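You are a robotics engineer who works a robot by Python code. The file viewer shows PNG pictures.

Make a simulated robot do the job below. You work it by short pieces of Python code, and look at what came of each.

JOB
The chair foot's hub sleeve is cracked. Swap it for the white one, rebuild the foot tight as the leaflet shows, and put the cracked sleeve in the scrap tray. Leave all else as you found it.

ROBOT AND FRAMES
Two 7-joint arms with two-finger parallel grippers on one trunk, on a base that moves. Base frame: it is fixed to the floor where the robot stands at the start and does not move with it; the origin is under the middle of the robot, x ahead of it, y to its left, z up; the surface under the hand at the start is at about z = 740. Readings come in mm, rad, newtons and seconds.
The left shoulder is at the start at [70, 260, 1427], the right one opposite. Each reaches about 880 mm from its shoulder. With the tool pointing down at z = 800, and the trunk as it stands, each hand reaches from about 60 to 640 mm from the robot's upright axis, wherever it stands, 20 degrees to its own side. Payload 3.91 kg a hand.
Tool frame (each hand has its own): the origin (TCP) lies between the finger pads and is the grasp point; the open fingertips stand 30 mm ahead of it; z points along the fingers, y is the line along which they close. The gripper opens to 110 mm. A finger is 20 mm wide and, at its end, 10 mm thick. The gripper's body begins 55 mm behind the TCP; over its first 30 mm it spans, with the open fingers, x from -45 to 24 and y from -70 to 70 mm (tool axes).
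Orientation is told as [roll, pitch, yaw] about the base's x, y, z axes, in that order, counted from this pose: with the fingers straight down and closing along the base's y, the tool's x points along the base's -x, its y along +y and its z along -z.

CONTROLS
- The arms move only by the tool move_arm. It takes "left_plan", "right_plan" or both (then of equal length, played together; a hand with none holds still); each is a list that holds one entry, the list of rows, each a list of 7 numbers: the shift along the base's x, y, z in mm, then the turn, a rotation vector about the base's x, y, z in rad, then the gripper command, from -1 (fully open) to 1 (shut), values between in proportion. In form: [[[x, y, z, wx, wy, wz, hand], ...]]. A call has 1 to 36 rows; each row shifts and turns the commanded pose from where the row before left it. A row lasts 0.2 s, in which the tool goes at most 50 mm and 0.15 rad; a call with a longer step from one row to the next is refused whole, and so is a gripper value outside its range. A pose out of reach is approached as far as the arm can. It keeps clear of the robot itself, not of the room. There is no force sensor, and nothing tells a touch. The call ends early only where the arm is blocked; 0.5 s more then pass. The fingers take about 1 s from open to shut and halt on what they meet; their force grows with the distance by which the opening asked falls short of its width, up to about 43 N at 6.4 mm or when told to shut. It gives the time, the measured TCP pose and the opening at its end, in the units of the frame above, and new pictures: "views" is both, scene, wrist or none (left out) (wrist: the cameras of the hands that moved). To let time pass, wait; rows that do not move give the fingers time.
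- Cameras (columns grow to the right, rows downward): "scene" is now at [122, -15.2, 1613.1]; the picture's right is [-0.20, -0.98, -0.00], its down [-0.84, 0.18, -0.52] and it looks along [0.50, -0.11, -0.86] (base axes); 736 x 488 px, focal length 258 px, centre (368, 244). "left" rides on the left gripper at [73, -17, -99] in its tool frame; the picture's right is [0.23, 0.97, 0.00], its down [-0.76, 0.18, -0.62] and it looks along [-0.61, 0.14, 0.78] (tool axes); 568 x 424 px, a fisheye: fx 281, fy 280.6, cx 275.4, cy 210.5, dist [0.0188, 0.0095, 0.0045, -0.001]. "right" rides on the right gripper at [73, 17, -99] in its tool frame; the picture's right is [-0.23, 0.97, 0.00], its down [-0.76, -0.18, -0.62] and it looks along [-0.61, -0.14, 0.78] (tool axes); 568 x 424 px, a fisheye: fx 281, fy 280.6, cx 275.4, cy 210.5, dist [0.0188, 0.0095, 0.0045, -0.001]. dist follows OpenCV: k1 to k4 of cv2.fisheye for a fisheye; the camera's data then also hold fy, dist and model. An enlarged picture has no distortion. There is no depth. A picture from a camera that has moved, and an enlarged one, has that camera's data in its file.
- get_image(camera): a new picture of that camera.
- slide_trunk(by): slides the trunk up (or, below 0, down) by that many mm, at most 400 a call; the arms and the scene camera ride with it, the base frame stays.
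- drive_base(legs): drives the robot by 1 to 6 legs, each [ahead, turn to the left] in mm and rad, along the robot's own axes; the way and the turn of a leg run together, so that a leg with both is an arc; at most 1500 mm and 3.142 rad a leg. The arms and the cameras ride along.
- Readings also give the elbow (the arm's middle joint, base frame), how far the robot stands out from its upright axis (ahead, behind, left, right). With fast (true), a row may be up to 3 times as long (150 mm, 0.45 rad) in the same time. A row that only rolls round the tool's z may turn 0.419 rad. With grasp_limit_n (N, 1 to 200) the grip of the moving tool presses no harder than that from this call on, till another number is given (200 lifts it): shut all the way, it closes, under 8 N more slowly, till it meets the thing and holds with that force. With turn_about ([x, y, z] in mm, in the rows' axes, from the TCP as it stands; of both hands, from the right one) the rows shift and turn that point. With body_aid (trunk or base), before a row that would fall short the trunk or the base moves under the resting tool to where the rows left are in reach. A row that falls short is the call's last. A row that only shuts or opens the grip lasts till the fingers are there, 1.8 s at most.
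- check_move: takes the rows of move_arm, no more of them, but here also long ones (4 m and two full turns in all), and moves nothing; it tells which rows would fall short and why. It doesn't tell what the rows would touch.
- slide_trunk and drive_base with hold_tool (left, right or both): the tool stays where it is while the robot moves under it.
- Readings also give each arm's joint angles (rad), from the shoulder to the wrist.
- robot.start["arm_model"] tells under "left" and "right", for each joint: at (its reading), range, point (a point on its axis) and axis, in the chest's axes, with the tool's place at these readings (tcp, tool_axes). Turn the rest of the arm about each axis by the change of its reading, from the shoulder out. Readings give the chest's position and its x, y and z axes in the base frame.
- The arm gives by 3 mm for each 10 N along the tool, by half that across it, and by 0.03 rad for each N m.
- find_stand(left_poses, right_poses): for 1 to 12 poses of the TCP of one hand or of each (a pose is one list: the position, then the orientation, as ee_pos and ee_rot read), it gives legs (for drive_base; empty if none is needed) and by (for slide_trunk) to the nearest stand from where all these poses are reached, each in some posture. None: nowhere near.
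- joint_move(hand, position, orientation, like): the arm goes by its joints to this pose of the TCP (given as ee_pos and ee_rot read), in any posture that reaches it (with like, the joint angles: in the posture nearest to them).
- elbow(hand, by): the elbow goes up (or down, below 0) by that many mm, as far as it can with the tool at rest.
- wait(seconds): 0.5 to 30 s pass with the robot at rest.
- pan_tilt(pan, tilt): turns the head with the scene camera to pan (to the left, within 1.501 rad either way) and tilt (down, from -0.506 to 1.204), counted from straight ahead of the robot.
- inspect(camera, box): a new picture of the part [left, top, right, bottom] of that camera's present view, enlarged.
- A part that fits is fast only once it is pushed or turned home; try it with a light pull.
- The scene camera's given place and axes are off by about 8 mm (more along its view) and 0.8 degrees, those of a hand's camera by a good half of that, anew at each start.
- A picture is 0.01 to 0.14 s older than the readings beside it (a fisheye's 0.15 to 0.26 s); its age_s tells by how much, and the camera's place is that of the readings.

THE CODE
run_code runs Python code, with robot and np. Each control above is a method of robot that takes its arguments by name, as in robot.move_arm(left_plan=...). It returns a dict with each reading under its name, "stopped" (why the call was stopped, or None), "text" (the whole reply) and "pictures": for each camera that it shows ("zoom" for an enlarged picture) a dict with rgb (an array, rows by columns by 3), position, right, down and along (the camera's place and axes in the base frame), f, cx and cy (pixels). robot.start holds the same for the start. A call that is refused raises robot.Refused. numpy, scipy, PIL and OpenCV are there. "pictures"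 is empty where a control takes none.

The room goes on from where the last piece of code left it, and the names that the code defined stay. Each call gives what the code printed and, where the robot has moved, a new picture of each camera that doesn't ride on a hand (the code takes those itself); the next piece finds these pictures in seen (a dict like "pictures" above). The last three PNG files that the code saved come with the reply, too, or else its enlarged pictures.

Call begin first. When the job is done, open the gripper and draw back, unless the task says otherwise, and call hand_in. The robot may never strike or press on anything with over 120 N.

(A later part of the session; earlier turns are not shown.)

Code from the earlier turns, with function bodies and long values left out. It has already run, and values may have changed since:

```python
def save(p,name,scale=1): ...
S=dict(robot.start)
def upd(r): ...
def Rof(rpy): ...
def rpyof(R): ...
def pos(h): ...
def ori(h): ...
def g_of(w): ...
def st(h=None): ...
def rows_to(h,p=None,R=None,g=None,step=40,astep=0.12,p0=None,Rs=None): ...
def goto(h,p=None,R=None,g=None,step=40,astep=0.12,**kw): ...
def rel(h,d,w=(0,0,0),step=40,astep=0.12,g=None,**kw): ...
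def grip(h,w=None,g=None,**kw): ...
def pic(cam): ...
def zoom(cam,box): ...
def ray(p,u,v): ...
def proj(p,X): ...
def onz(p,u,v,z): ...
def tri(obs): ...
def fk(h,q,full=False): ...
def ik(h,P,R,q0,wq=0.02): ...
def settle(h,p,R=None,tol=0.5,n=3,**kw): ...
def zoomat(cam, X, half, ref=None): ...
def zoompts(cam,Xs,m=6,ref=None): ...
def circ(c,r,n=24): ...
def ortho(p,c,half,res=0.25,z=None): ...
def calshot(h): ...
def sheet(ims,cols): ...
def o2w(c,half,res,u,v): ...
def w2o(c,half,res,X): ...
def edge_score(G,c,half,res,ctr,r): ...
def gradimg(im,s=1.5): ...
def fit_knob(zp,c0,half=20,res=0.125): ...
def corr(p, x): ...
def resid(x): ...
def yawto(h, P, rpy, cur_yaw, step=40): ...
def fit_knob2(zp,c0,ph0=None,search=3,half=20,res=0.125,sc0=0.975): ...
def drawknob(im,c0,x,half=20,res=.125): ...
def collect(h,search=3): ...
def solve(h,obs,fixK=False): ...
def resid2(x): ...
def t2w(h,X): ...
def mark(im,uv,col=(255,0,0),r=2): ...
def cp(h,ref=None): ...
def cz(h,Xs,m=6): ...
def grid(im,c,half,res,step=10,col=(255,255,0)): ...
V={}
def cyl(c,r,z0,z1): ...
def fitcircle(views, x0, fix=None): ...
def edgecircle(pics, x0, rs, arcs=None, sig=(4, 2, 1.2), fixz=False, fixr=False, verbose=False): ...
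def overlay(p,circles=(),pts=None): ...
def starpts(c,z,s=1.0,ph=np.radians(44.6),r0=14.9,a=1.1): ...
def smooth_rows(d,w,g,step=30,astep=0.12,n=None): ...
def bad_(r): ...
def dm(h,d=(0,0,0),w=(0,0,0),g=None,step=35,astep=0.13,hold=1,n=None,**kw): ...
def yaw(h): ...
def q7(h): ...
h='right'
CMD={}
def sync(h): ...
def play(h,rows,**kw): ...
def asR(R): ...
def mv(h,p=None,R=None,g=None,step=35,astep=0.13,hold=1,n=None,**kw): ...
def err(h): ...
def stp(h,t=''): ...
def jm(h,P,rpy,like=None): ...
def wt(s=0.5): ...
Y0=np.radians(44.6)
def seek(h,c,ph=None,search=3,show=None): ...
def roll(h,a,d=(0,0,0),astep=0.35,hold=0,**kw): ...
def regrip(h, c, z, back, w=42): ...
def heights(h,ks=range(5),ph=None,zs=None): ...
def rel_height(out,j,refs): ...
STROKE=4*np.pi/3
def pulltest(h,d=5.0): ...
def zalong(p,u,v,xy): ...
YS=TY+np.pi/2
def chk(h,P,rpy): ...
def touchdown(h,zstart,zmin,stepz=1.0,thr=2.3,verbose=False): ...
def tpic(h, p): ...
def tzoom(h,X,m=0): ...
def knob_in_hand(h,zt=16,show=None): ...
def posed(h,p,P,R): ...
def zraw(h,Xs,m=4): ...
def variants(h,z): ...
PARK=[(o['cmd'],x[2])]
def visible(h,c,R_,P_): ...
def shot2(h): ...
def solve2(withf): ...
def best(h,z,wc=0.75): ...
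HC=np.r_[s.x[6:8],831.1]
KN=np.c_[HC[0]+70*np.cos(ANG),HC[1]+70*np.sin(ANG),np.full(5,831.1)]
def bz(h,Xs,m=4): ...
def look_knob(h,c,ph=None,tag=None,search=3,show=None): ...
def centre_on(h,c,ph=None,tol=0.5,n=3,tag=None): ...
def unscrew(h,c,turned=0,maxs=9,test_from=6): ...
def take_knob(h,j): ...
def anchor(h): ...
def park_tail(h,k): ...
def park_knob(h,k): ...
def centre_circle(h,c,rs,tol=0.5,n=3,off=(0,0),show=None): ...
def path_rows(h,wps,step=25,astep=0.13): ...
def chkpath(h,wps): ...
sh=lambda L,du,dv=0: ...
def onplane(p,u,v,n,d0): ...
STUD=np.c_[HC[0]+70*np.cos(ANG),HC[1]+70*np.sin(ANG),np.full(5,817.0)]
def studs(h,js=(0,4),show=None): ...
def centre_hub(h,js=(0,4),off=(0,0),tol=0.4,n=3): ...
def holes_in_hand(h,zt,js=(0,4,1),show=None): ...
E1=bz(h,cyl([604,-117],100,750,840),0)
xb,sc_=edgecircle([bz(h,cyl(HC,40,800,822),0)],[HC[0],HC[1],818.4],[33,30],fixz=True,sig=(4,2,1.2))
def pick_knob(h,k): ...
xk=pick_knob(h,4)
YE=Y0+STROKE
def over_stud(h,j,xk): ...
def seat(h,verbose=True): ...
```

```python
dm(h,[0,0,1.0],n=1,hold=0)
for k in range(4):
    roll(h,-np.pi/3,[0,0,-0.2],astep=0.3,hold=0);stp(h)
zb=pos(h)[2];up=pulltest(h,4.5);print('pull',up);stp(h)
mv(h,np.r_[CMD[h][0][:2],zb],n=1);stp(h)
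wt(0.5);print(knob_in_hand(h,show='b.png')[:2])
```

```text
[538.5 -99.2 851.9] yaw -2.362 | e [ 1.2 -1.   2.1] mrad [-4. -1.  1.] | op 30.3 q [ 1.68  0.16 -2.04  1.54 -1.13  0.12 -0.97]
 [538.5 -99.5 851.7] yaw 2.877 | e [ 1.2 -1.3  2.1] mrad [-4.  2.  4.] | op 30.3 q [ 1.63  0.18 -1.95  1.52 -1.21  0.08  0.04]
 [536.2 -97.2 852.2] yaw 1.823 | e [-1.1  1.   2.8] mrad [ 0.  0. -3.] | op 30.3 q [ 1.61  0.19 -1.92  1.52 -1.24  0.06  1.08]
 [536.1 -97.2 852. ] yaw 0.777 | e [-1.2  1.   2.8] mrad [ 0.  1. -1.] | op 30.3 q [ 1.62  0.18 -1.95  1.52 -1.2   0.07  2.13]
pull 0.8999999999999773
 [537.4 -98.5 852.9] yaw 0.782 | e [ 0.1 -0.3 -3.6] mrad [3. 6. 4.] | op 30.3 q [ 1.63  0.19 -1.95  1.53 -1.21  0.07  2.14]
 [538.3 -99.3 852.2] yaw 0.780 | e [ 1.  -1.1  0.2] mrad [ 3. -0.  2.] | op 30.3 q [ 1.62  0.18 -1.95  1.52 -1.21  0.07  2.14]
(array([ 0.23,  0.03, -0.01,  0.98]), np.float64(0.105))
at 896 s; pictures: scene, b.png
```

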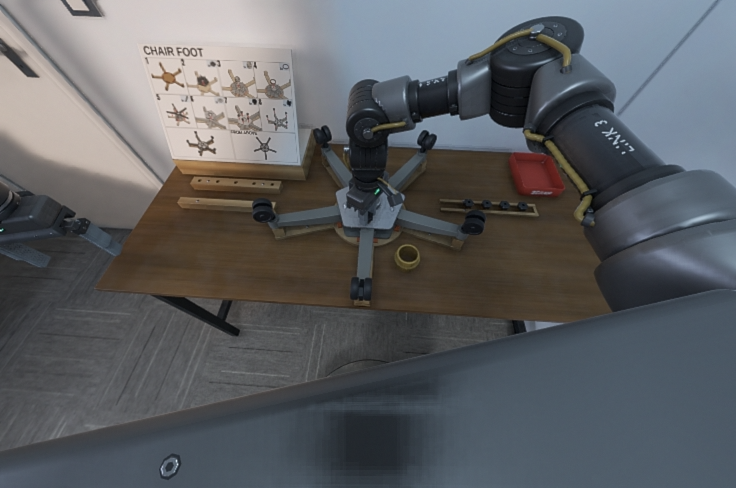

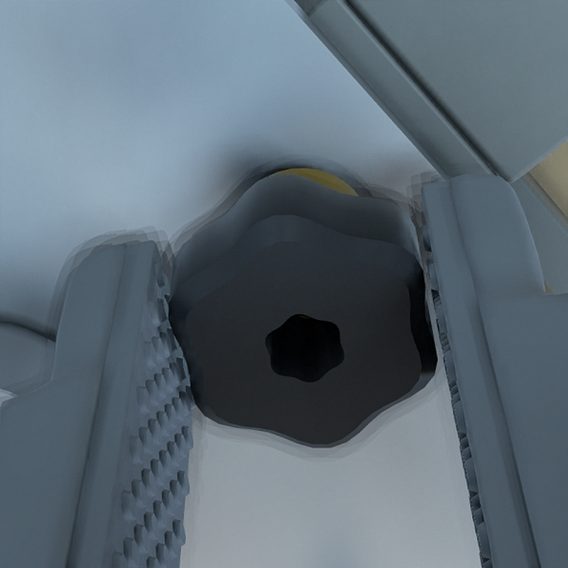

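```python
def yerr(h): return err(h)[1][2]
def back_grip(h,c,turned,back):
    grip(h,42);roll(h,back,astep=0.4)
    mv(h,np.r_[c[:2],max(847.2,852.2-1.25*turned/2/np.pi)],n=1,hold=0);grip(h,g=1.0)
    return 28<S[h+'_opening']<33
def run_down(h,c,turned,upto):
    while turned<upto-1e-3:
        if not back_grip(h,c,turned,STROKE): stp(h,'odd grip');return turned,False
        op=S[h+'_opening']
        for k in range(2):
            ok=roll(h,-STROKE/2,[0,0,-0.5],astep=0.4,hold=0);turned+=STROKE/2
            if not ok or yerr(h)>0.015 or S[h+'_opening']>op+0.6: stp(h,'resist at %d'%np.degrees(turned));return turned,False
        stp(h,'turned %d'%round(np.degrees(turned)))
    return turned,True
cK=CMD[h][0][:2].copy()
turned,ok=run_down(h,cK,STROKE,5*STROKE)
if ok:
    back_grip(h,cK,turned,STROKE);op0=S[h+'_opening'];inst=0
    while inst<STROKE-1e-3:
        rel_=np.pi/18
        roll(h,-rel_,[0,0,-0.04],n=1,hold=0);turned+=rel_;inst+=rel_
        print(round(np.degrees(turned)),'lag %.0f'%(1000*yerr(h)),'op',S[h+'_opening'],'z',pos(h)[2])
        if yerr(h)>0.012 or S[h+'_opening']>op0+0.4: break
    wt(0.5);print(knob_in_hand(h,show='b.png')[:2])
```

```text
turned 480 [538.9 -98.8 851.3] yaw 0.776 | e [ 1.6 -0.6  0.9] mrad [ 1. -3. -2.] | op 30.4 q [ 1.63  0.18 -1.96  1.53 -1.2   0.07  2.14]
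turned 720 [538.3 -98.9 851. ] yaw 0.779 | e [ 1.  -0.7  1.5] mrad [-0. -3.  1.] | op 30.4 q [ 1.6   0.18 -1.95  1.5  -1.2   0.05  2.12]
turned 960 [537.5 -99.  848. ] yaw 0.779 | e [ 0.2 -0.8 -0.7] mrad [ 1. -3.  1.] | op 30.0 q [ 1.4   0.22 -1.6   1.43 -1.48 -0.16  2.  ]
turned 1200 [538.  -98.8 847.7] yaw 0.781 | e [ 0.7 -0.6 -0.2] mrad [ 4. -1.  3.] | op 30.4 q [ 1.57  0.19 -1.9   1.49 -1.24  0.02  2.1 ]
1210 lag 1 op 30.3 z 847.9
1220 lag 2 op 30.3 z 847.8
1230 lag 2 op 30.3 z 847.8
1240 lag 6 op 30.3 z 847.8
1250 lag -0 op 30.3 z 847.7
1260 lag -4 op 30.3 z 847.7
1270 lag 4 op 30.3 z 847.7
1280 lag -2 op 30.3 z 848.7
1290 lag 3 op 30.3 z 848.7
1300 lag -2 op 30.3 z 848.7
1310 lag 1 op 30.3 z 848.6
1320 lag 1 op 30.3 z 848.6
1330 lag -0 op 30.3 z 848.5
1340 lag 5 op 30.3 z 848.5
1350 lag 1 op 30.3 z 848.5
1360 lag -4 op 30.3 z 848.5
1370 lag 3 op 30.3 z 848.4
1380 lag 4 op 30.3 z 848.4
1390 lag 2 op 30.3 z 848.4
1400 lag 3 op 30.3 z 848.3
1410 lag -0 op 30.3 z 848.3
1420 lag 1 op 30.3 z 848.3
1430 lag 2 op 30.3 z 848.3
1440 lag 3 op 30.3 z 848.3
(array([0.62, 0.01, 0.  , 0.98]), np.float64(0.104))
at 957 s; pictures: scene, b.png
```

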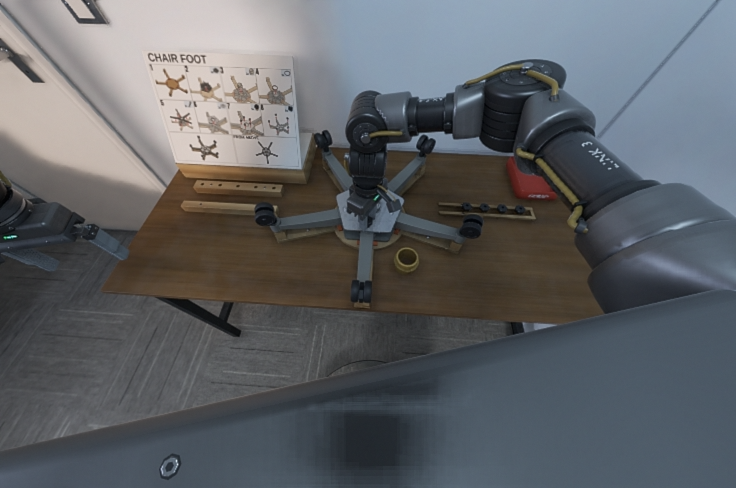

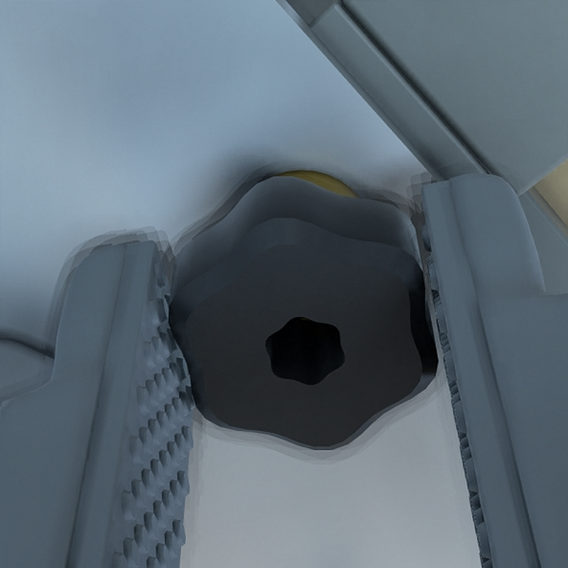

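```python
print(S['chest position'])
def creep(h,turned,inst,op0,step=np.pi/18,lag=0.012,dop=0.4,verbose=True):
    while inst<STROKE-1e-3:
        ok=roll(h,-step,[0,0,-0.02],n=1,hold=0);turned+=step;inst+=step
        if verbose: print(round(np.degrees(turned)),'lag %.0f'%(1000*yerr(h)),'op',S[h+'_opening'],'z',pos(h)[2])
        if not ok or yerr(h)>lag or S[h+'_opening']>op0+dop: return turned,inst,True
    return turned,inst,False
back_grip(h,cK,turned,STROKE);op0=S[h+'_opening']
turned,inst,hit=creep(h,turned,0,op0)
wt(0.5);stp(h);print(knob_in_hand(h,show='b.png')[:2])
```

```text
[0.4, 1.0, 1207.0]
1450 lag 8 op 30.4 z 850.2
1460 lag 8 op 30.4 z 850.2
1470 lag 7 op 30.4 z 850.2
1480 lag 10 op 30.4 z 850.2
1490 lag 10 op 30.4 z 850.2
1500 lag 11 op 30.4 z 850.2
1510 lag 9 op 30.4 z 850.2
1520 lag 12 op 30.4 z 850.2
 [536.6 -97.3 850.2] yaw -2.703 | e [-0.7  0.9  3.2] mrad [ 1. -0.  9.] | op 30.4 q [ 1.6   0.17 -2.    1.49 -1.15  0.05 -0.67]
(array([-1.06,  0.12,  0.04,  0.97]), np.float64(0.115))
at 969 s; pictures: scene, b.png
```

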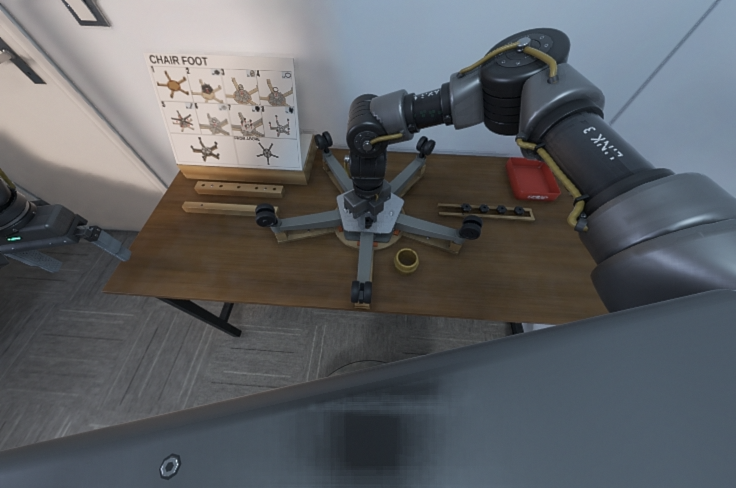

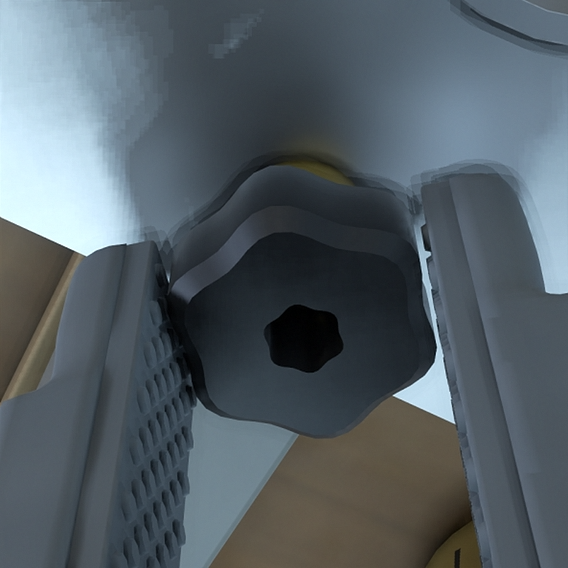

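```python
def phase_in_hand(h,ph0=0.0):
    zp=tzoom(h,np.array([[x,y,-z] for x in(-24,24) for y in(-24,24) for z in (10,45)]))
    x,sc_,im=fit_knob2(zp,np.array([0,0,-16.5]),None,2.4)
    return (x[2]+np.pi/6)%(np.pi/3)-np.pi/6,x,sc_
for k in range(12):
    ok=roll(h,-np.pi/18,n=1,hold=1);turned+=np.pi/18;inst+=np.pi/18
    ph,x,sc_=phase_in_hand(h)
    print(round(np.degrees(turned)),'lag %.0f'%(1000*yerr(h)),'op',S[h+'_opening'],'twist %.1f'%np.degrees(ph),x[:2].round(1),round(sc_,3))
    if not ok or yerr(h)>0.035 or S[h+'_opening']>op0+0.8 or abs(ph)>0.15: break
wt(0.5);stp(h);print(knob_in_hand(h,show='b.png')[:2])
```

```text
1530 lag 3 op 29.4 twist 10.4 [-1.1  0.1] 0.118
 [536.3 -97.4 850.2] yaw -2.886 | e [-1.   0.8  3.2] mrad [0. 3. 1.] | op 29.4 q [ 1.58  0.17 -1.96  1.48 -1.18  0.04 -0.51]
(array([-1.34,  0.12,  0.19,  0.97]), np.float64(0.118))
at 970 s; pictures: scene, b.png
```

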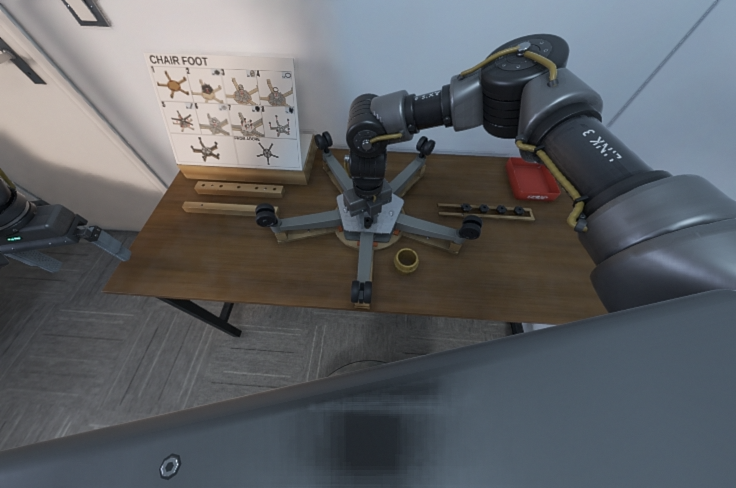

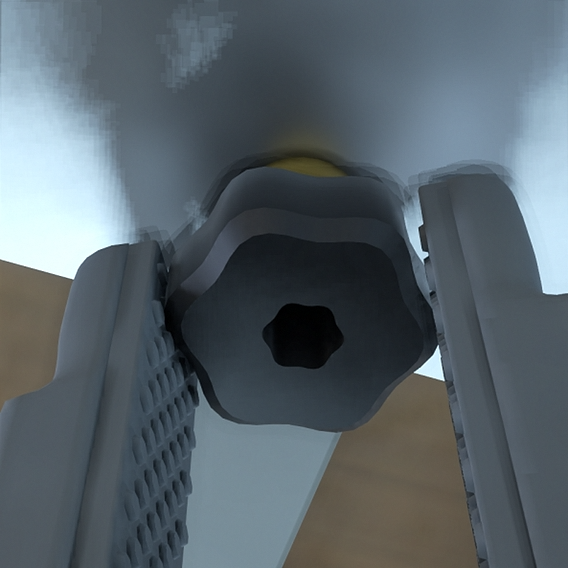

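```python
def cyaw(h): return rpyof(CMD[h][1])[2]
for k in range(12):
    ok=roll(h,-np.radians(4),n=1,hold=0);lag=yerr(h);op=S[h+'_opening'];wt(0.5)
    ph,x,sc_=phase_in_hand(h)
    print('lag %.0f -> %.0f'%(1000*lag,1000*yerr(h)),'op',op,'twist %.1f'%np.degrees(ph),'knob phase %.1f'%(np.degrees(yaw(h)+ph)%60),x[:2].round(1),round(sc_,3))
    if not ok or yerr(h)>0.05: break
stp(h);print(knob_in_hand(h,show='b.png')[:2])
```

```text
lag 3 -> 2 op 29.3 twist 14.7 knob phase 25.4 [-0.6  0.1] 0.118
lag 3 -> 3 op 28.4 twist 19.0 knob phase 25.8 [-1.   0.1] 0.118
lag 1 -> 1 op 27.6 twist 24.0 knob phase 26.7 [-0.6  0.1] 0.117
lag -2 -> -2 op 26.5 twist 28.6 knob phase 27.1 [-1.   0.1] 0.115
lag 13 -> 5 op 26.3 twist 29.8 knob phase 24.7 [-1.3  0.1] 0.113
lag 16 -> 11 op 26.3 twist 29.7 knob phase 21.0 [-1.3  0. ] 0.11
lag 18 -> 10 op 26.3 twist 29.7 knob phase 16.9 [-1.3  0.1] 0.112
lag 19 -> 7 op 26.3 twist 29.6 knob phase 12.6 [-1.3  0. ] 0.113
lag 15 -> 10 op 26.3 twist -29.9 knob phase 9.2 [-1.3  0.1] 0.113
lag 13 -> 10 op 26.3 twist 29.9 knob phase 5.1 [-1.4  0. ] 0.113
lag 17 -> 8 op 26.3 twist 29.9 knob phase 0.9 [-1.3  0.1] 0.113
lag 19 -> 12 op 26.3 twist -29.9 knob phase 57.4 [-1.3  0.1] 0.114
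 [536.1 -97.1 850.1] yaw 2.571 | e [-1.2  1.1  3.1] mrad [ 4. -1. 12.] | op 26.3 q [ 1.5   0.2  -1.82  1.46 -1.3  -0.04  0.27]
(array([-1.65,  0.1 ,  0.52,  0.97]), np.float64(0.114))
at 983 s; pictures: scene, b.png
```

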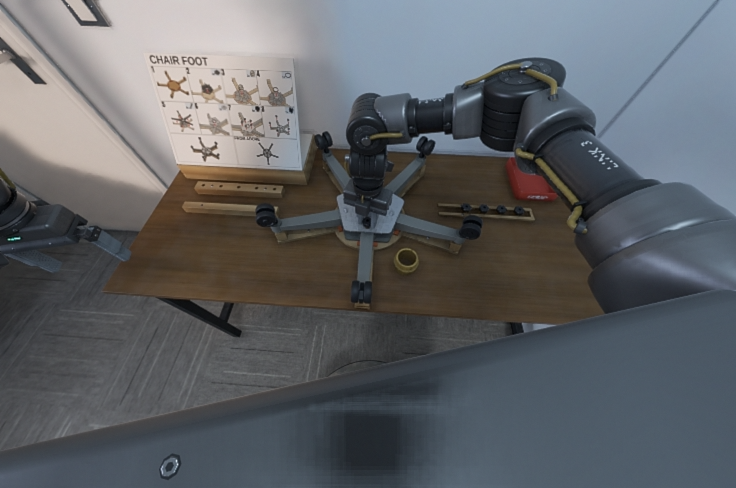

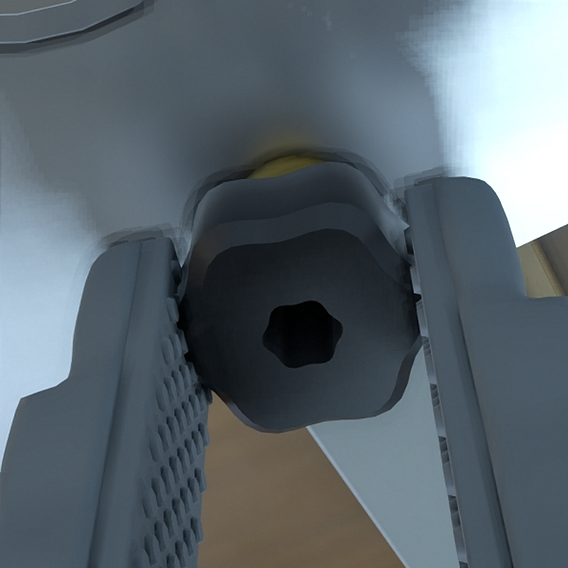

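```python
for k in range(20):
    ok=roll(h,-np.radians(4),n=1,hold=0);lag=yerr(h);op=S[h+'_opening'];wt(0.5)
    ph,x,sc_=phase_in_hand(h)
    print('lag %.0f -> %.0f'%(1000*lag,1000*yerr(h)),'op',op,'twist %.1f'%(np.degrees(ph)%60),'knob phase %.1f'%(np.degrees(yaw(h)+ph)%60),x[:2].round(1),round(sc_,3))
    if not ok or yerr(h)>0.04 or op>27.3: break
stp(h);print(knob_in_hand(h,show='b.png')[:2])
```

```text
lag 17 -> 10 op 26.3 twist 30.0 knob phase 53.2 [-1.3  0.1] 0.115
lag 22 -> 14 op 26.3 twist 30.6 knob phase 50.0 [-1.3  0.1] 0.113
lag 19 -> 7 op 26.3 twist 29.8 knob phase 44.7 [-1.3  0.1] 0.115
lag 20 -> 10 op 26.3 twist 30.2 knob phase 41.3 [-1.3  0.1] 0.114
lag 21 -> 13 op 26.3 twist 30.2 knob phase 37.5 [-1.3  0.1] 0.113
lag 19 -> 11 op 26.3 twist 30.5 knob phase 33.8 [-1.3  0.1] 0.111
lag 15 -> 6 op 26.3 twist 29.4 knob phase 28.4 [-1.2 -0. ] 0.109
lag 20 -> 12 op 26.3 twist 30.5 knob phase 25.7 [-1.3  0.1] 0.108
lag 21 -> 12 op 26.3 twist 30.0 knob phase 21.3 [-1.3  0.1] 0.107
lag 23 -> 12 op 26.3 twist 30.0 knob phase 17.3 [-1.3  0.1] 0.107
lag 20 -> 11 op 26.3 twist 28.8 knob phase 12.0 [-1.2 -0. ] 0.106
lag 22 -> 14 op 26.3 twist 30.4 knob phase 9.8 [-1.3  0.1] 0.116
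lag 41 -> 39 op 26.5 twist 32.1 knob phase 8.9 [-0.9  0.1] 0.115
lag 25 -> 24 op 27.6 twist 36.9 knob phase 8.9 [-1.5  0.1] 0.116
 [536.6 -97.7 848.7] yaw 1.605 | e [-0.7  0.5  1.7] mrad [-3. -4. 24.] | op 27.6 q [ 1.49  0.18 -1.86  1.44 -1.26 -0.04  1.23]
(array([-1.78,  0.13,  0.65,  0.97]), np.float64(0.116))
at 998 s; pictures: scene, b.png
```

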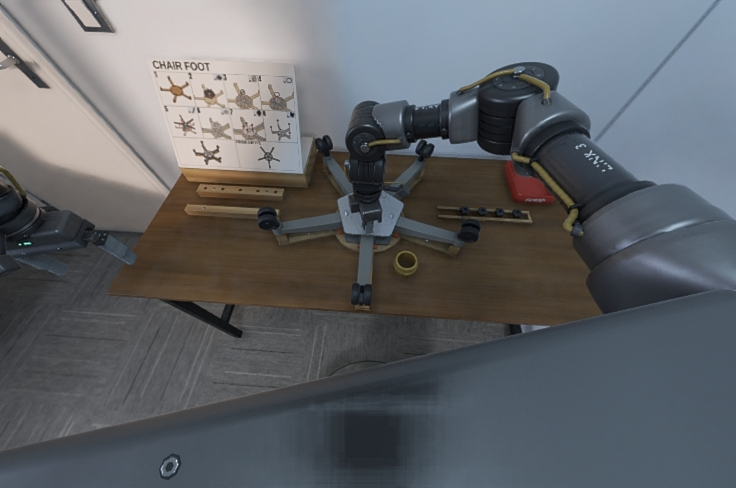

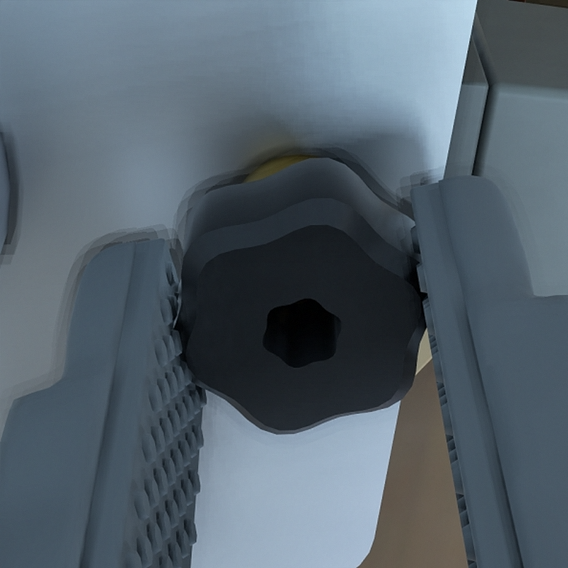

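```python
FINAL={0:8.9}
grip(h,42);dm(h,[0,0,35],n=4,hold=0);mv(h,np.r_[CMD[h][0][:2],935],[0,0,YS]);stp(h)
def tighten(h,c,j):
    # grip across the flats, half a lobe round, and turn to the hard stop
    grip(h,42);roll(h,np.radians(210),astep=0.4)
    mv(h,np.r_[c[:2],846.5],n=1,hold=0);grip(h,g=1.0);op0=S[h+'_opening'];stp(h,'flat grip')
    if not 25<op0<28: return False
    t=0;L=[]
    while t<215:
        s_=15 if t<120 else 3.5
        ok=roll(h,-np.radians(s_),n=1,hold=0);t+=s_;L.append((t,round(1000*yerr(h)),S[h+'_opening']))
        if not ok or S[h+'_opening']>op0+0.5: break
    print(L)
    wt(0.5);ph,x,sc_=phase_in_hand(h);FINAL[j]=round(np.degrees(yaw(h)+ph)%60,1)
    print('twist %.1f phase %.1f'%(np.degrees(ph)%60,FINAL[j]));knob_in_hand(h,show='b.png')
    return S[h+'_opening']>op0+0.4
def fit_one(h,k,j):
    xk=pick_knob(h,k)
    if xk is None: return 'pick'
    if not over_stud(h,j,xk): return 'align'
    z=seat(h,False);stp(h,'seated')
    if not 849.5<z<855.5: return 'seat'
    dm(h,[0,0,1.0],n=1,hold=0)
    if not roll(h,-STROKE,[0,0,-0.8],astep=0.3,hold=0): return 'roll'
    zb=pos(h)[2];up=pulltest(h,4.5);print('pull',round(up,1));mv(h,np.r_[CMD[h][0][:2],zb],n=1)
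    if up>2.5: return 'not caught'
    c=CMD[h][0][:2].copy()
    t,ok=run_down(h,c,STROKE,6*STROKE)
    if not ok: return 'run'
    if not tighten(h,c,j): return 'tighten'
    grip(h,42);dm(h,[0,0,35],n=4,hold=0);mv(h,np.r_[CMD[h][0][:2],935],[0,0,YS]);stp(h)
    return 'ok'
print(fit_one(h,3,2))
```

```text
[539.2 -97.5 934. ] yaw 1.305 | e [ 1.9  0.7 -1. ] mrad [-0.  3.  2.] | op 41.7 q [ 1.78  0.19 -1.95  1.59 -1.23  0.2   1.67]
   centre slot3 [ 0.3 -0.8] ph 14.9 s 0.967 sc 0.118
   centre slot3 [ 0.3 -0.6] ph 15.0 s 0.967 sc 0.118
   centre slot3 [-0.5  0.5] ph 14.5 s 0.966 sc 0.118
closed [ 577.8 -427.9  784.5] yaw 1.307 | e [ 0.3 -0.4  0.1] mrad [-3.  2.  4.] | op 30.5 q [ 1.52  0.68 -2.15  1.19 -0.99  0.18  0.84]
in hand [ 0.5   0.23 -0.    0.97] 0.12
   studs {2: ([0.59, -1.49], np.float64(0.9))} hand-HC [65.69 25.55]
   need [ 0.3  -1.93]
   studs {2: ([0.33, -2.02], np.float64(0.9))} hand-HC [65.45 24.04]
   need [ 0.28 -0.95]
   studs {2: ([0.54, -0.99], np.float64(0.9))} hand-HC [65.67 24.21]
   need [ 0.26 -0.09]
seated [670.  -93.7 852.2] yaw -1.319 | e [-0.7  0.2  3.2] mrad [ 1.  0. -3.] | op 30.5 q [ 1.6  -0.16 -2.4   0.65 -1.    0.66 -2.4 ]
pull 0.0
turned 480 [670.6 -93.5 850.4] yaw 0.776 | e [-0.1  0.4  0. ] mrad [ 1.  1. -2.] | op 30.0 q [ 1.54 -0.2  -2.28  0.46 -1.18  0.6   1.58]
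turned 720 [669.8 -93.2 849.7] yaw 0.768 | e [-0.9  0.7  0.2] mrad [  1.   6. -10.] | op 30.4 q [ 1.53 -0.21 -2.29  0.42 -1.19  0.61  1.57]
turned 960 [670.8 -95.2 848.7] yaw 0.773 | e [ 0.1 -1.3  0. ] mrad [ 3.  1. -5.] | op 30.3 q [ 1.53 -0.2  -2.29  0.44 -1.17  0.61  1.58]
turned 1200 [670.  -95.1 849. ] yaw 0.770 | e [-0.7 -1.2  1.1] mrad [ 1.  2. -8.] | op 30.3 q [ 1.53 -0.2  -2.29  0.45 -1.17  0.61  1.59]
turned 1440 [670.9 -93.6 845.9] yaw 0.782 | e [ 0.2  0.3 -1.1] mrad [-1.  2.  4.] | op 30.3 q [ 1.53 -0.21 -2.3   0.44 -1.17  0.61  1.58]
flat grip [671.1 -93.4 845.6] yaw -1.840 | e [ 0.4  0.5 -0.9] mrad [-2.  1. -0.] | op 26.4 q [ 1.6  -0.16 -2.42  0.66 -0.98  0.66 -1.85]
[(15, 5, 26.4), (30, 7, 26.4), (45, 7, 26.4), (60, 11, 26.4), (75, 9, 26.4), (90, 13, 26.4), (105, 15, 26.4), (120, 32, 27.9)]
twist 38.0 phase 54.3
 [671.2 -93.1 933.1] yaw 1.305 | e [ 0.5  0.8 -1.9] mrad [-5. -2.  2.] | op 41.9 q [ 1.71 -0.14 -2.2   0.62 -1.28  0.6   1.07]
ok
at 1105 s; pictures: scene, a.png, b.png
```

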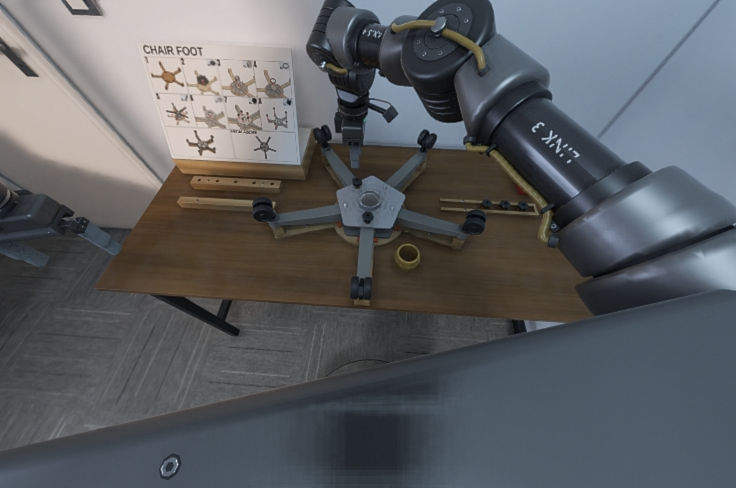

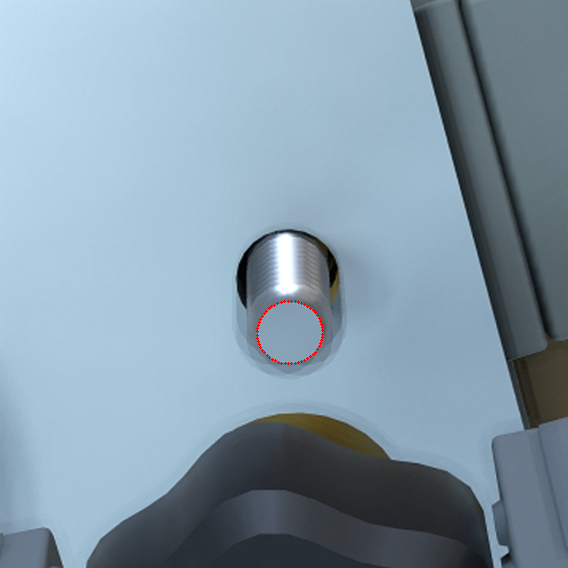

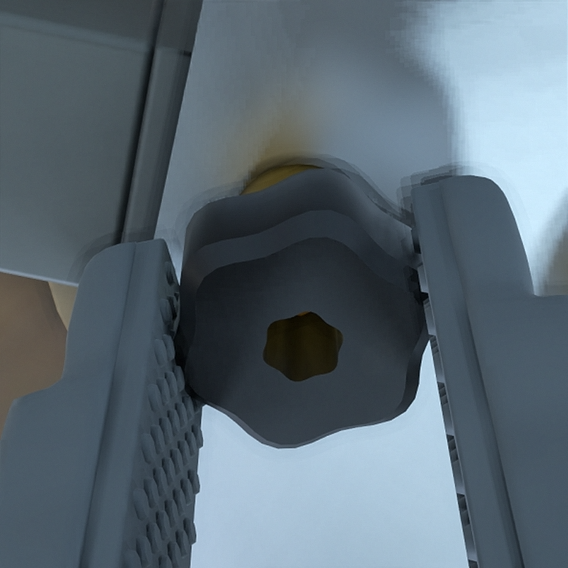

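```python
print(fit_one(h,2,4))
```

```text
centre slot2 [-0.4 -0.4] ph 14.0 s 0.966 sc 0.118
   centre slot2 [-0.1  1. ] ph 13.9 s 0.968 sc 0.118
   centre slot2 [ 0.3 -0.7] ph 13.7 s 0.963 sc 0.118
closed [ 562.1 -479.8  783.8] yaw 1.304 | e [-0.7  1.  -0.6] mrad [-4. -3.  1.] | op 30.3 q [ 1.55  0.79 -2.13  1.2  -1.02  0.18  0.74]
in hand [ 0.01  0.18 -0.02  0.97] 0.12
   studs {4: ([-1.03, -0.72], np.float64(0.92))} hand-HC [-38.81 -57.9 ]
   need [-0.76 -1.25]
   studs {4: ([-1.38, -0.16], np.float64(0.8))} hand-HC [-39.1  -58.51]
   need [-0.82 -0.07]
   studs {4: ([-0.7, -0.33], np.float64(0.91))} hand-HC [-39.43 -58.88]
   need [0.19 0.13]
seated [ 565.3 -174.4  853. ] yaw -1.318 | e [0.1 2.  4. ] mrad [ 1. -3. -2.] | op 30.3 q [ 1.77  0.27 -2.24  1.54 -0.96  0.21 -2.12]
pull 0.1
turned 480 [ 565.5 -176.1  851.7] yaw 0.777 | e [0.3 0.3 1.3] mrad [-0. -3. -1.] | op 30.3 q [ 1.61  0.34 -1.93  1.48 -1.23  0.07  1.95]
turned 720 [ 565.1 -175.5  850.5] yaw 0.777 | e [-0.1  0.9  1. ] mrad [ 1. -3. -1.] | op 30.3 q [ 1.61  0.34 -1.93  1.48 -1.22  0.07  1.94]
turned 960 [ 565.4 -176.7  848.2] yaw 0.784 | e [ 0.2 -0.3 -0.5] mrad [-1. -1.  6.] | op 30.3 q [ 1.6   0.34 -1.92  1.47 -1.23  0.06  1.93]
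turned 1200 [ 564.9 -176.1  848.1] yaw 0.778 | e [-0.3  0.3  0.2] mrad [ 3. -1. -0.] | op 30.2 q [ 1.59  0.34 -1.91  1.47 -1.24  0.05  1.92]
turned 1440 [ 565.2 -177.1  846.5] yaw 0.782 | e [-0.  -0.7 -0.5] mrad [ 5. -4.  4.] | op 30.4 q [ 1.59  0.34 -1.91  1.47 -1.24  0.05  1.92]
flat grip [ 565.4 -176.6  846.1] yaw -1.840 | e [ 0.2 -0.2 -0.4] mrad [-2. -1. -0.] | op 26.3 q [ 1.74  0.27 -2.21  1.52 -0.98  0.18 -1.62]
[(15, 5, 26.3), (30, 4, 26.3), (45, 6, 26.3), (60, 9, 26.3), (75, 14, 26.3), (90, 13, 26.3), (105, 14, 26.3), (120, 11, 26.3), (123.5, 12, 26.3), (127.0, 12, 26.3), (130.5, 16, 26.3), (134.0, 22, 26.3), (137.5, 16, 26.3), (141.0, 13, 26.3), (144.5, 22, 26.3), (148.0, 23, 26.3), (151.5, 19, 26.3), (155.0, 18, 26.3), (158.5, 25, 26.3), (162.0, 22, 26.3), (165.5, 16, 26.3), (169.0, 18, 26.3), (172.5, 23, 26.3), (176.0, 25, 26.3), (179.5, 30, 26.4), (183.0, 33, 27.3)]
twist 35.4 phase 48.7
 [ 565.1 -176.7  934.4] yaw 1.302 | e [-0.1 -0.3 -0.6] mrad [ 2. -5. -1.] | op 42.3 q [ 1.82  0.34 -1.99  1.58 -1.23  0.23  1.49]
ok
at 1217 s; pictures: scene, a.png, b.png
```

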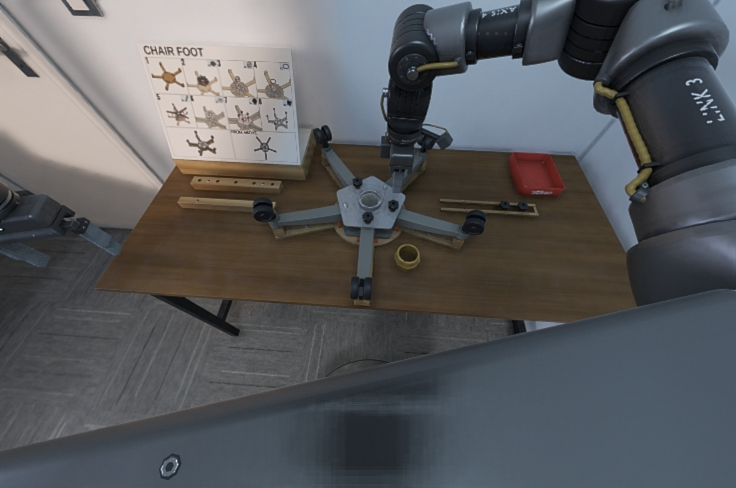

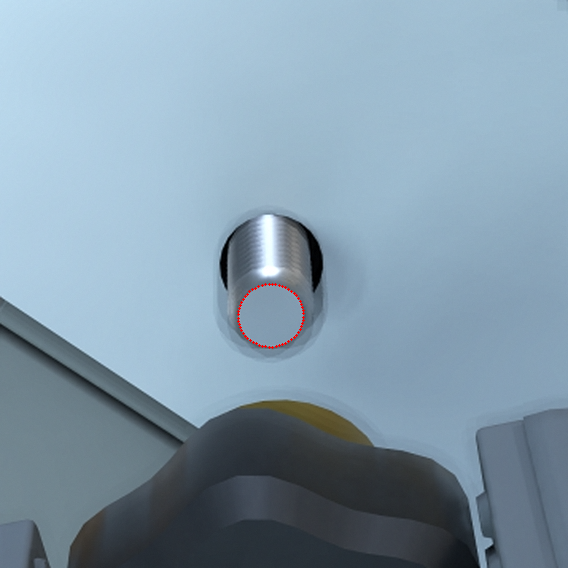

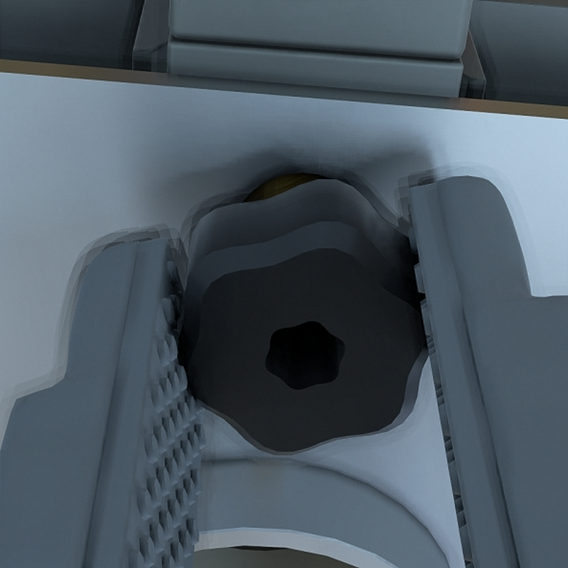

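```python
print(fit_one(h,1,1))
```

```text
centre slot1 [-1.2 -1.2] ph 13.6 s 0.962 sc 0.116
   centre slot1 [0.2 0.9] ph 13.7 s 0.966 sc 0.117
   centre slot1 [ 0.8 -0.4] ph 13.6 s 0.966 sc 0.117
closed [ 548.  -534.5  785.4] yaw 1.302 | e [-0.6 -0.5  1. ] mrad [ 2. -5. -1.] | op 30.1 q [ 1.57  0.86 -2.18  1.14 -0.99  0.24  0.63]
in hand [ 0.81  0.17 -0.03  0.96] 0.119
   studs {1: ([1.5, -0.9], np.float64(0.79))} hand-HC [-3.58 70.97]
   need [ 1.7  -1.16]
   studs {1: ([0.85, -1.14], np.float64(0.73))} hand-HC [-2.41 70.34]
   need [-0.11 -0.77]
   studs {1: ([1.16, -1.56], np.float64(0.82))} hand-HC [-2.15 69.51]
   need [-0.07 -0.36]
seated [601.2 -47.8 854.5] yaw -1.314 | e [-1.4 -0.2  4. ] mrad [-0.  1.  2.] | op 30.1 q [ 1.72 -0.09 -2.25  1.13 -0.98  0.42 -2.1 ]
pull 0.1
turned 480 [602.5 -48.5 851.6] yaw 0.769 | e [-0.1 -0.9  1.2] mrad [-3.  5. -9.] | op 30.3 q [ 1.6  -0.05 -1.99  1.03 -1.22  0.24  1.92]
turned 720 [601.6 -50.2 849.9] yaw 0.776 | e [-1.  -2.6  0.4] mrad [-6.  7. -2.] | op 30.6 q [ 1.57 -0.04 -1.92  1.   -1.28  0.18  1.87]
turned 960 [602.4 -47.4 848.1] yaw 0.777 | e [-0.2  0.2 -0.6] mrad [ 1.  1. -1.] | op 30.5 q [ 1.59 -0.04 -1.97  1.03 -1.23  0.22  1.9 ]
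turned 1200 [600.7 -48.6 847.6] yaw 0.776 | e [-1.9 -1.  -0.3] mrad [-3.  1. -2.] | op 30.4 q [ 1.6  -0.04 -1.97  1.03 -1.24  0.22  1.9 ]
turned 1440 [600.9 -48.6 846.9] yaw 0.779 | e [-1.7 -1.  -0.1] mrad [-4. -1.  1.] | op 30.7 q [ 1.61 -0.04 -1.98  1.04 -1.24  0.24  1.91]
flat grip [602.  -47.8 845.5] yaw -1.842 | e [-0.6 -0.2 -1. ] mrad [-4. -1. -2.] | op 26.5 q [ 1.72 -0.09 -2.25  1.14 -0.98  0.41 -1.57]
[(15, 2, 26.5), (30, 6, 26.5), (45, 9, 26.5), (60, 8, 26.5), (75, 4, 26.5), (90, 6, 26.5), (105, 11, 26.5), (120, 11, 26.5), (123.5, 16, 26.5), (127.0, 15, 26.5), (130.5, 11, 26.5), (134.0, 13, 26.5), (137.5, 14, 26.5), (141.0, 16, 26.5), (144.5, 17, 26.5), (148.0, 15, 26.5), (151.5, 22, 26.5), (155.0, 15, 26.5), (158.5, 20, 26.5), (162.0, 25, 26.5), (165.5, 20, 26.5), (169.0, 23, 26.5), (172.5, 21, 26.5), (176.0, 25, 26.4), (179.5, 23, 26.4), (183.0, 26, 26.4), (186.5, 30, 26.4), (190.0, 35, 26.4), (193.5, 33, 27.2)]
twist 35.4 phase 38.2
 [601.2 -47.2 934.6] yaw 1.305 | e [-1.4  0.4 -0.4] mrad [ 1. -1.  2.] | op 42.4 q [ 1.78 -0.03 -2.01  1.15 -1.24  0.38  1.46]
ok
at 1333 s; pictures: scene, a.png, b.png
```

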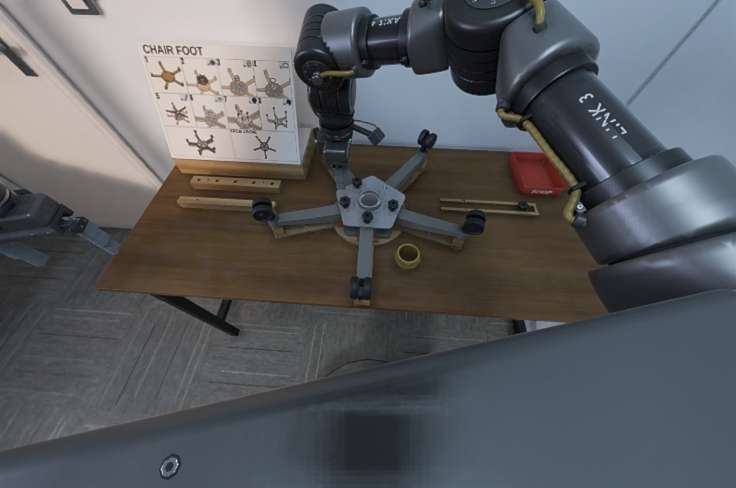

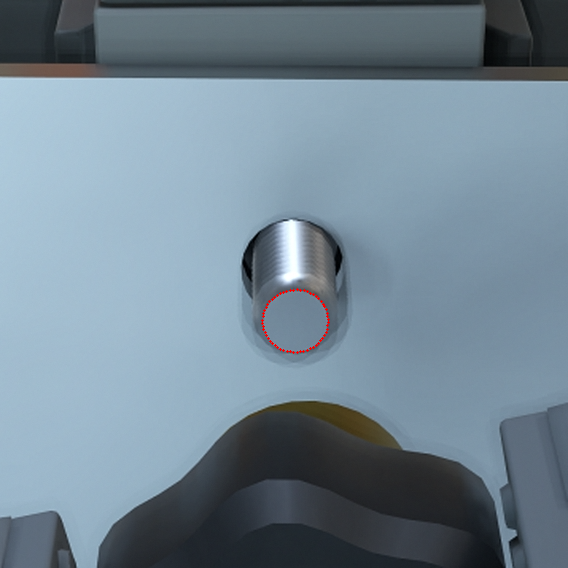

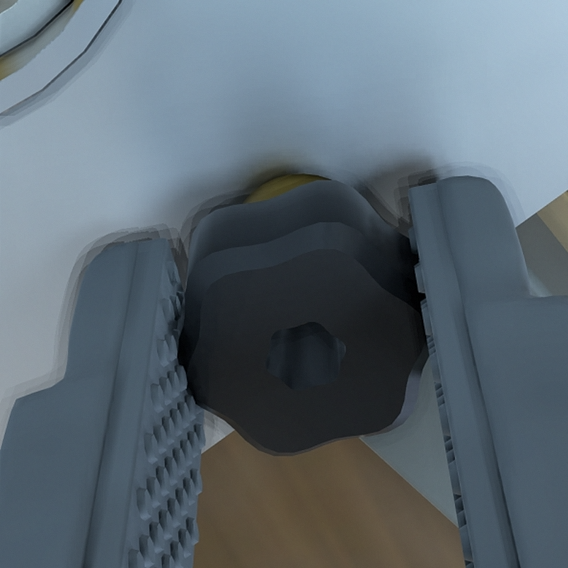

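```python
print(fit_one(h,0,3));print(FINAL)
```

```text
centre slot0 [-0.8 -2.2] ph 14.4 s 0.966 sc 0.115
   centre slot0 [-0.4 -0.1] ph 14.5 s 0.967 sc 0.115
   centre slot0 [ 0.3 -0.5] ph 14.6 s 0.964 sc 0.115
closed [ 534.4 -587.4  784.8] yaw 1.302 | e [ 1.1 -0.4  0.4] mrad [ 1.  1. -1.] | op 30.2 q [ 1.55  0.9  -2.2   1.03 -1.    0.3   0.49]
in hand [ 0.37  0.15 -0.01  0.97] 0.119
   studs {3: ([-1.31, -1.46], np.float64(0.91))} hand-HC [ 44.25 -53.64]
   need [-1.98 -2.17]
   studs {3: ([-1.58, -0.88], np.float64(0.82))} hand-HC [ 42.73 -54.83]
   need [-0.73 -0.41]
   studs {3: ([-2.13, -1.24], np.float64(0.89))} hand-HC [ 42.2  -55.85]
   need [-0.76  0.26]
seated [ 646.8 -171.3  853.9] yaw -1.318 | e [0.3 1.9 3.4] mrad [ 1. -2. -2.] | op 30.2 q [ 1.69  0.12 -2.25  1.05 -1.02  0.42 -2.39]
pull 0.1
turned 480 [ 646.6 -173.   850.7] yaw 0.778 | e [0.1 0.2 0.3] mrad [-0. -1. -0.] | op 30.3 q [ 1.57  0.16 -1.94  0.93 -1.27  0.21  1.59]
turned 720 [ 646.6 -173.7  849.8] yaw 0.782 | e [ 0.1 -0.5  0.3] mrad [-1.  1.  4.] | op 30.1 q [ 1.56  0.16 -1.94  0.92 -1.27  0.21  1.59]
turned 960 [ 648.4 -171.7  848.7] yaw 0.779 | e [1.9 1.5 0. ] mrad [ 4. -1.  1.] | op 30.2 q [ 1.54  0.16 -1.9   0.9  -1.29  0.18  1.57]
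turned 1200 [ 645.2 -173.3  847. ] yaw 0.780 | e [-1.3 -0.1 -0.9] mrad [-0. -1.  2.] | op 30.4 q [ 1.52  0.16 -1.88  0.88 -1.3   0.16  1.55]
turned 1440 [ 647.6 -174.3  846.4] yaw 0.781 | e [ 1.1 -1.1 -0.6] mrad [ 3. -0.  3.] | op 30.3 q [ 1.55  0.15 -1.96  0.91 -1.24  0.22  1.59]
flat grip [ 647.2 -172.5  847.1] yaw -1.842 | e [0.7 0.7 0.6] mrad [-2. -1. -2.] | op 26.2 q [ 1.66  0.12 -2.23  1.03 -1.04  0.4  -1.88]
[(15, 5, 26.2), (30, 5, 26.2), (45, 5, 26.2), (60, 7, 26.2), (75, 8, 26.2), (90, 7, 26.2), (105, 15, 26.2), (120, 12, 26.2), (123.5, 15, 26.2), (127.0, 12, 26.2), (130.5, 14, 26.2), (134.0, 14, 26.2), (137.5, 14, 26.2), (141.0, 17, 26.2), (144.5, 21, 26.2), (148.0, 21, 26.2), (151.5, 18, 26.2), (155.0, 19, 26.2), (158.5, 20, 26.2), (162.0, 21, 26.2), (165.5, 19, 26.2), (169.0, 18, 26.2), (172.5, 26, 26.7), (176.0, 25, 26.7), (179.5, 25, 26.7), (183.0, 21, 26.7), (186.5, 25, 26.7), (190.0, 40, 26.8)]
twist 32.3 phase 38.9
 [ 645.4 -173.2  933.7] yaw 1.302 | e [-1.1 -0.  -1.3] mrad [ 0. -3. -1.] | op 41.7 q [ 1.78  0.17 -2.05  1.07 -1.27  0.39  1.18]
ok
{0: 8.9, 2: np.float64(54.3), 4: np.float64(48.7), 1: np.float64(38.2), 3: np.float64(38.9)}
at 1445 s; pictures: scene, a.png, b.png
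```

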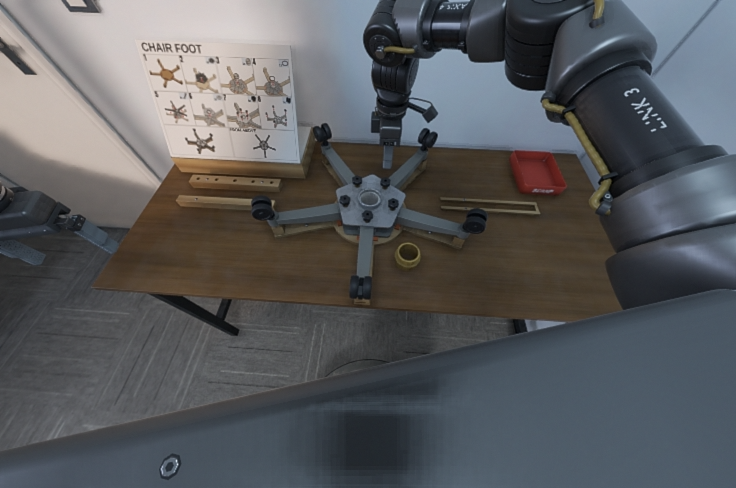

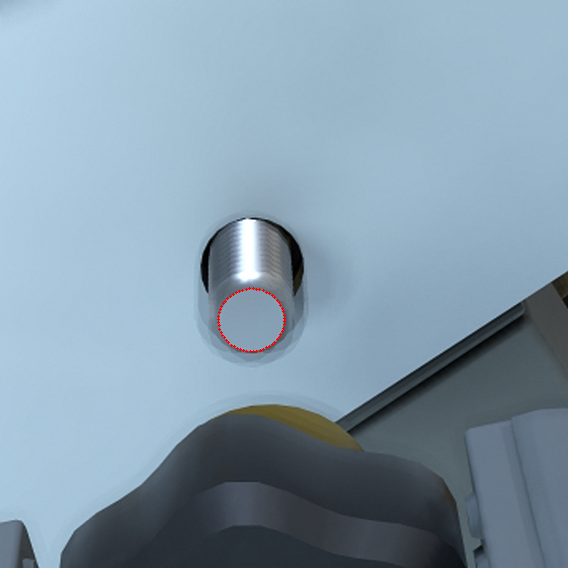

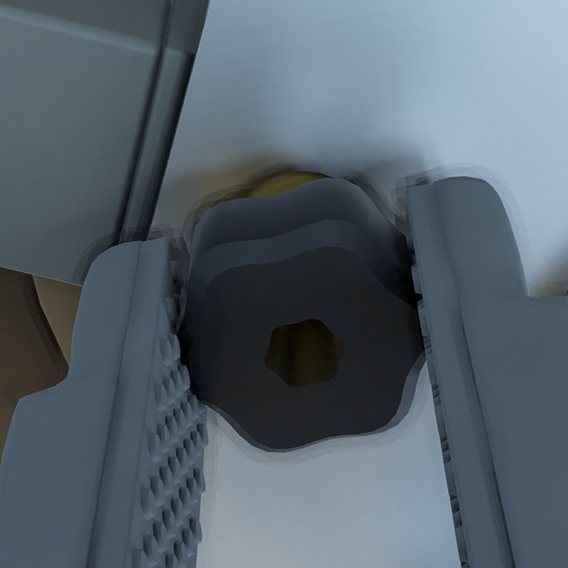

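```python
def retighten(h,j):
    ph0=np.radians(FINAL[j]);y=ph0+np.radians(30)+np.radians(120)
    mv(h,np.r_[KN[j][:2],890],[0,0,y],g=g_of(42));anchor(h)
    mv(h,np.r_[KN[j][:2],846.3],step=15)
    x=centre_on(h,KN[j],ph0,tol=0.6,tag=j)
    if x is None: return
    p0=np.degrees(x[2])%60
    grip(h,g=1.0);op0=S[h+'_opening'];L=[];t=0
    if not 25<op0<28: stp(h,'odd');return
    while t<120:
        ok=roll(h,-np.radians(2.5),n=1,hold=0);t+=2.5;L.append((t,round(1000*yerr(h)),S[h+'_opening']))
        if not ok or S[h+'_opening']>op0+0.7: break
    print(j,op0,L)
    grip(h,42);dm(h,[0,0,25],n=4);wt(0.5)
    x,sc_,p=look_knob(h,KN[j],None,j);FINAL[j]=round(np.degrees(x[2])%60,1);print('  phase %.1f -> %.1f'%(p0,FINAL[j]))
    mv(h,np.r_[CMD[h][0][:2],890],hold=0);return True
for j in (2,0,3,1,4):
    if not retighten(h,j): break
save(zoom('scene',[325,160,415,245]),'a.png')
```

```text
centre 2 [-0.5 -1.9] ph 53.9 s 0.978 sc 0.109
   centre 2 [-0.1  0. ] ph 54.1 s 0.976 sc 0.109
2 26.2 [(2.5, 28, 26.2), (5.0, 38, 26.7), (7.5, 36, 27.2)]
  knob 2 [670.2 -93.8] d [-0.  -1.4] rel hand [0.2 0.6] ph 53.7 s 0.978 sc 0.116
  phase 54.1 -> 53.7
   centre 0 [0.2 0.7] ph 8.7 s 0.974 sc 0.115
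   centre 0 [0.2 0.7] ph 8.9 s 0.973 sc 0.115
   centre 0 [-0.2 -0.3] ph 8.9 s 0.973 sc 0.116
0 26.1 [(2.5, 26, 26.1), (5.0, 43, 26.7), (7.5, 38, 27.7)]
  knob 0 [537.4 -97.7] d [0.2 0.8] rel hand [-0.2 -1.4] ph 8.8 s 0.974 sc 0.110
  phase 8.9 -> 8.8
   centre 3 [-1.  -1.4] ph 39.3 s 0.978 sc 0.110
   centre 3 [-0.8  0.5] ph 39.2 s 0.978 sc 0.110
   centre 3 [ 0.  -0.1] ph 39.3 s 0.979 sc 0.110
3 26.6 [(2.5, 26, 26.5), (5.0, 35, 26.9), (7.5, 31, 27.4)]
  knob 3 [ 646.2 -172.7] d [-2.1 -1. ] rel hand [-1.3 -0.5] ph 39.1 s 0.975 sc 0.115
  phase 39.3 -> 39.1
   centre 1 [ 1.  -0.8] ph 37.9 s 0.988 sc 0.099
   centre 1 [0.1 0.3] ph 37.9 s 0.988 sc 0.105
1 26.2 [(2.5, 26, 26.2), (5.0, 37, 26.9), (7.5, 33, 27.2)]
  knob 1 [602.5 -47.4] d [ 0.9 -0.3] rel hand [0.4 0.6] ph 38.0 s 0.974 sc 0.111
  phase 37.9 -> 38.0
   centre 4 [-1.1  0.6] ph 47.7 s 0.974 sc 0.113
   centre 4 [-0.7 -0.8] ph 47.9 s 0.976 sc 0.111
   centre 4 [-0.5  0.1] ph 47.8 s 0.973 sc 0.111
4 26.4 [(2.5, 24, 26.4), (5.0, 39, 26.7), (7.5, 31, 27.2)]
  knob 4 [ 564.1 -175.1] d [-2.1  0.4] rel hand [-0.6  0.7] ph 47.8 s 0.973 sc 0.115
  phase 47.8 -> 47.8
at 1506 s; pictures: scene, a.png
```

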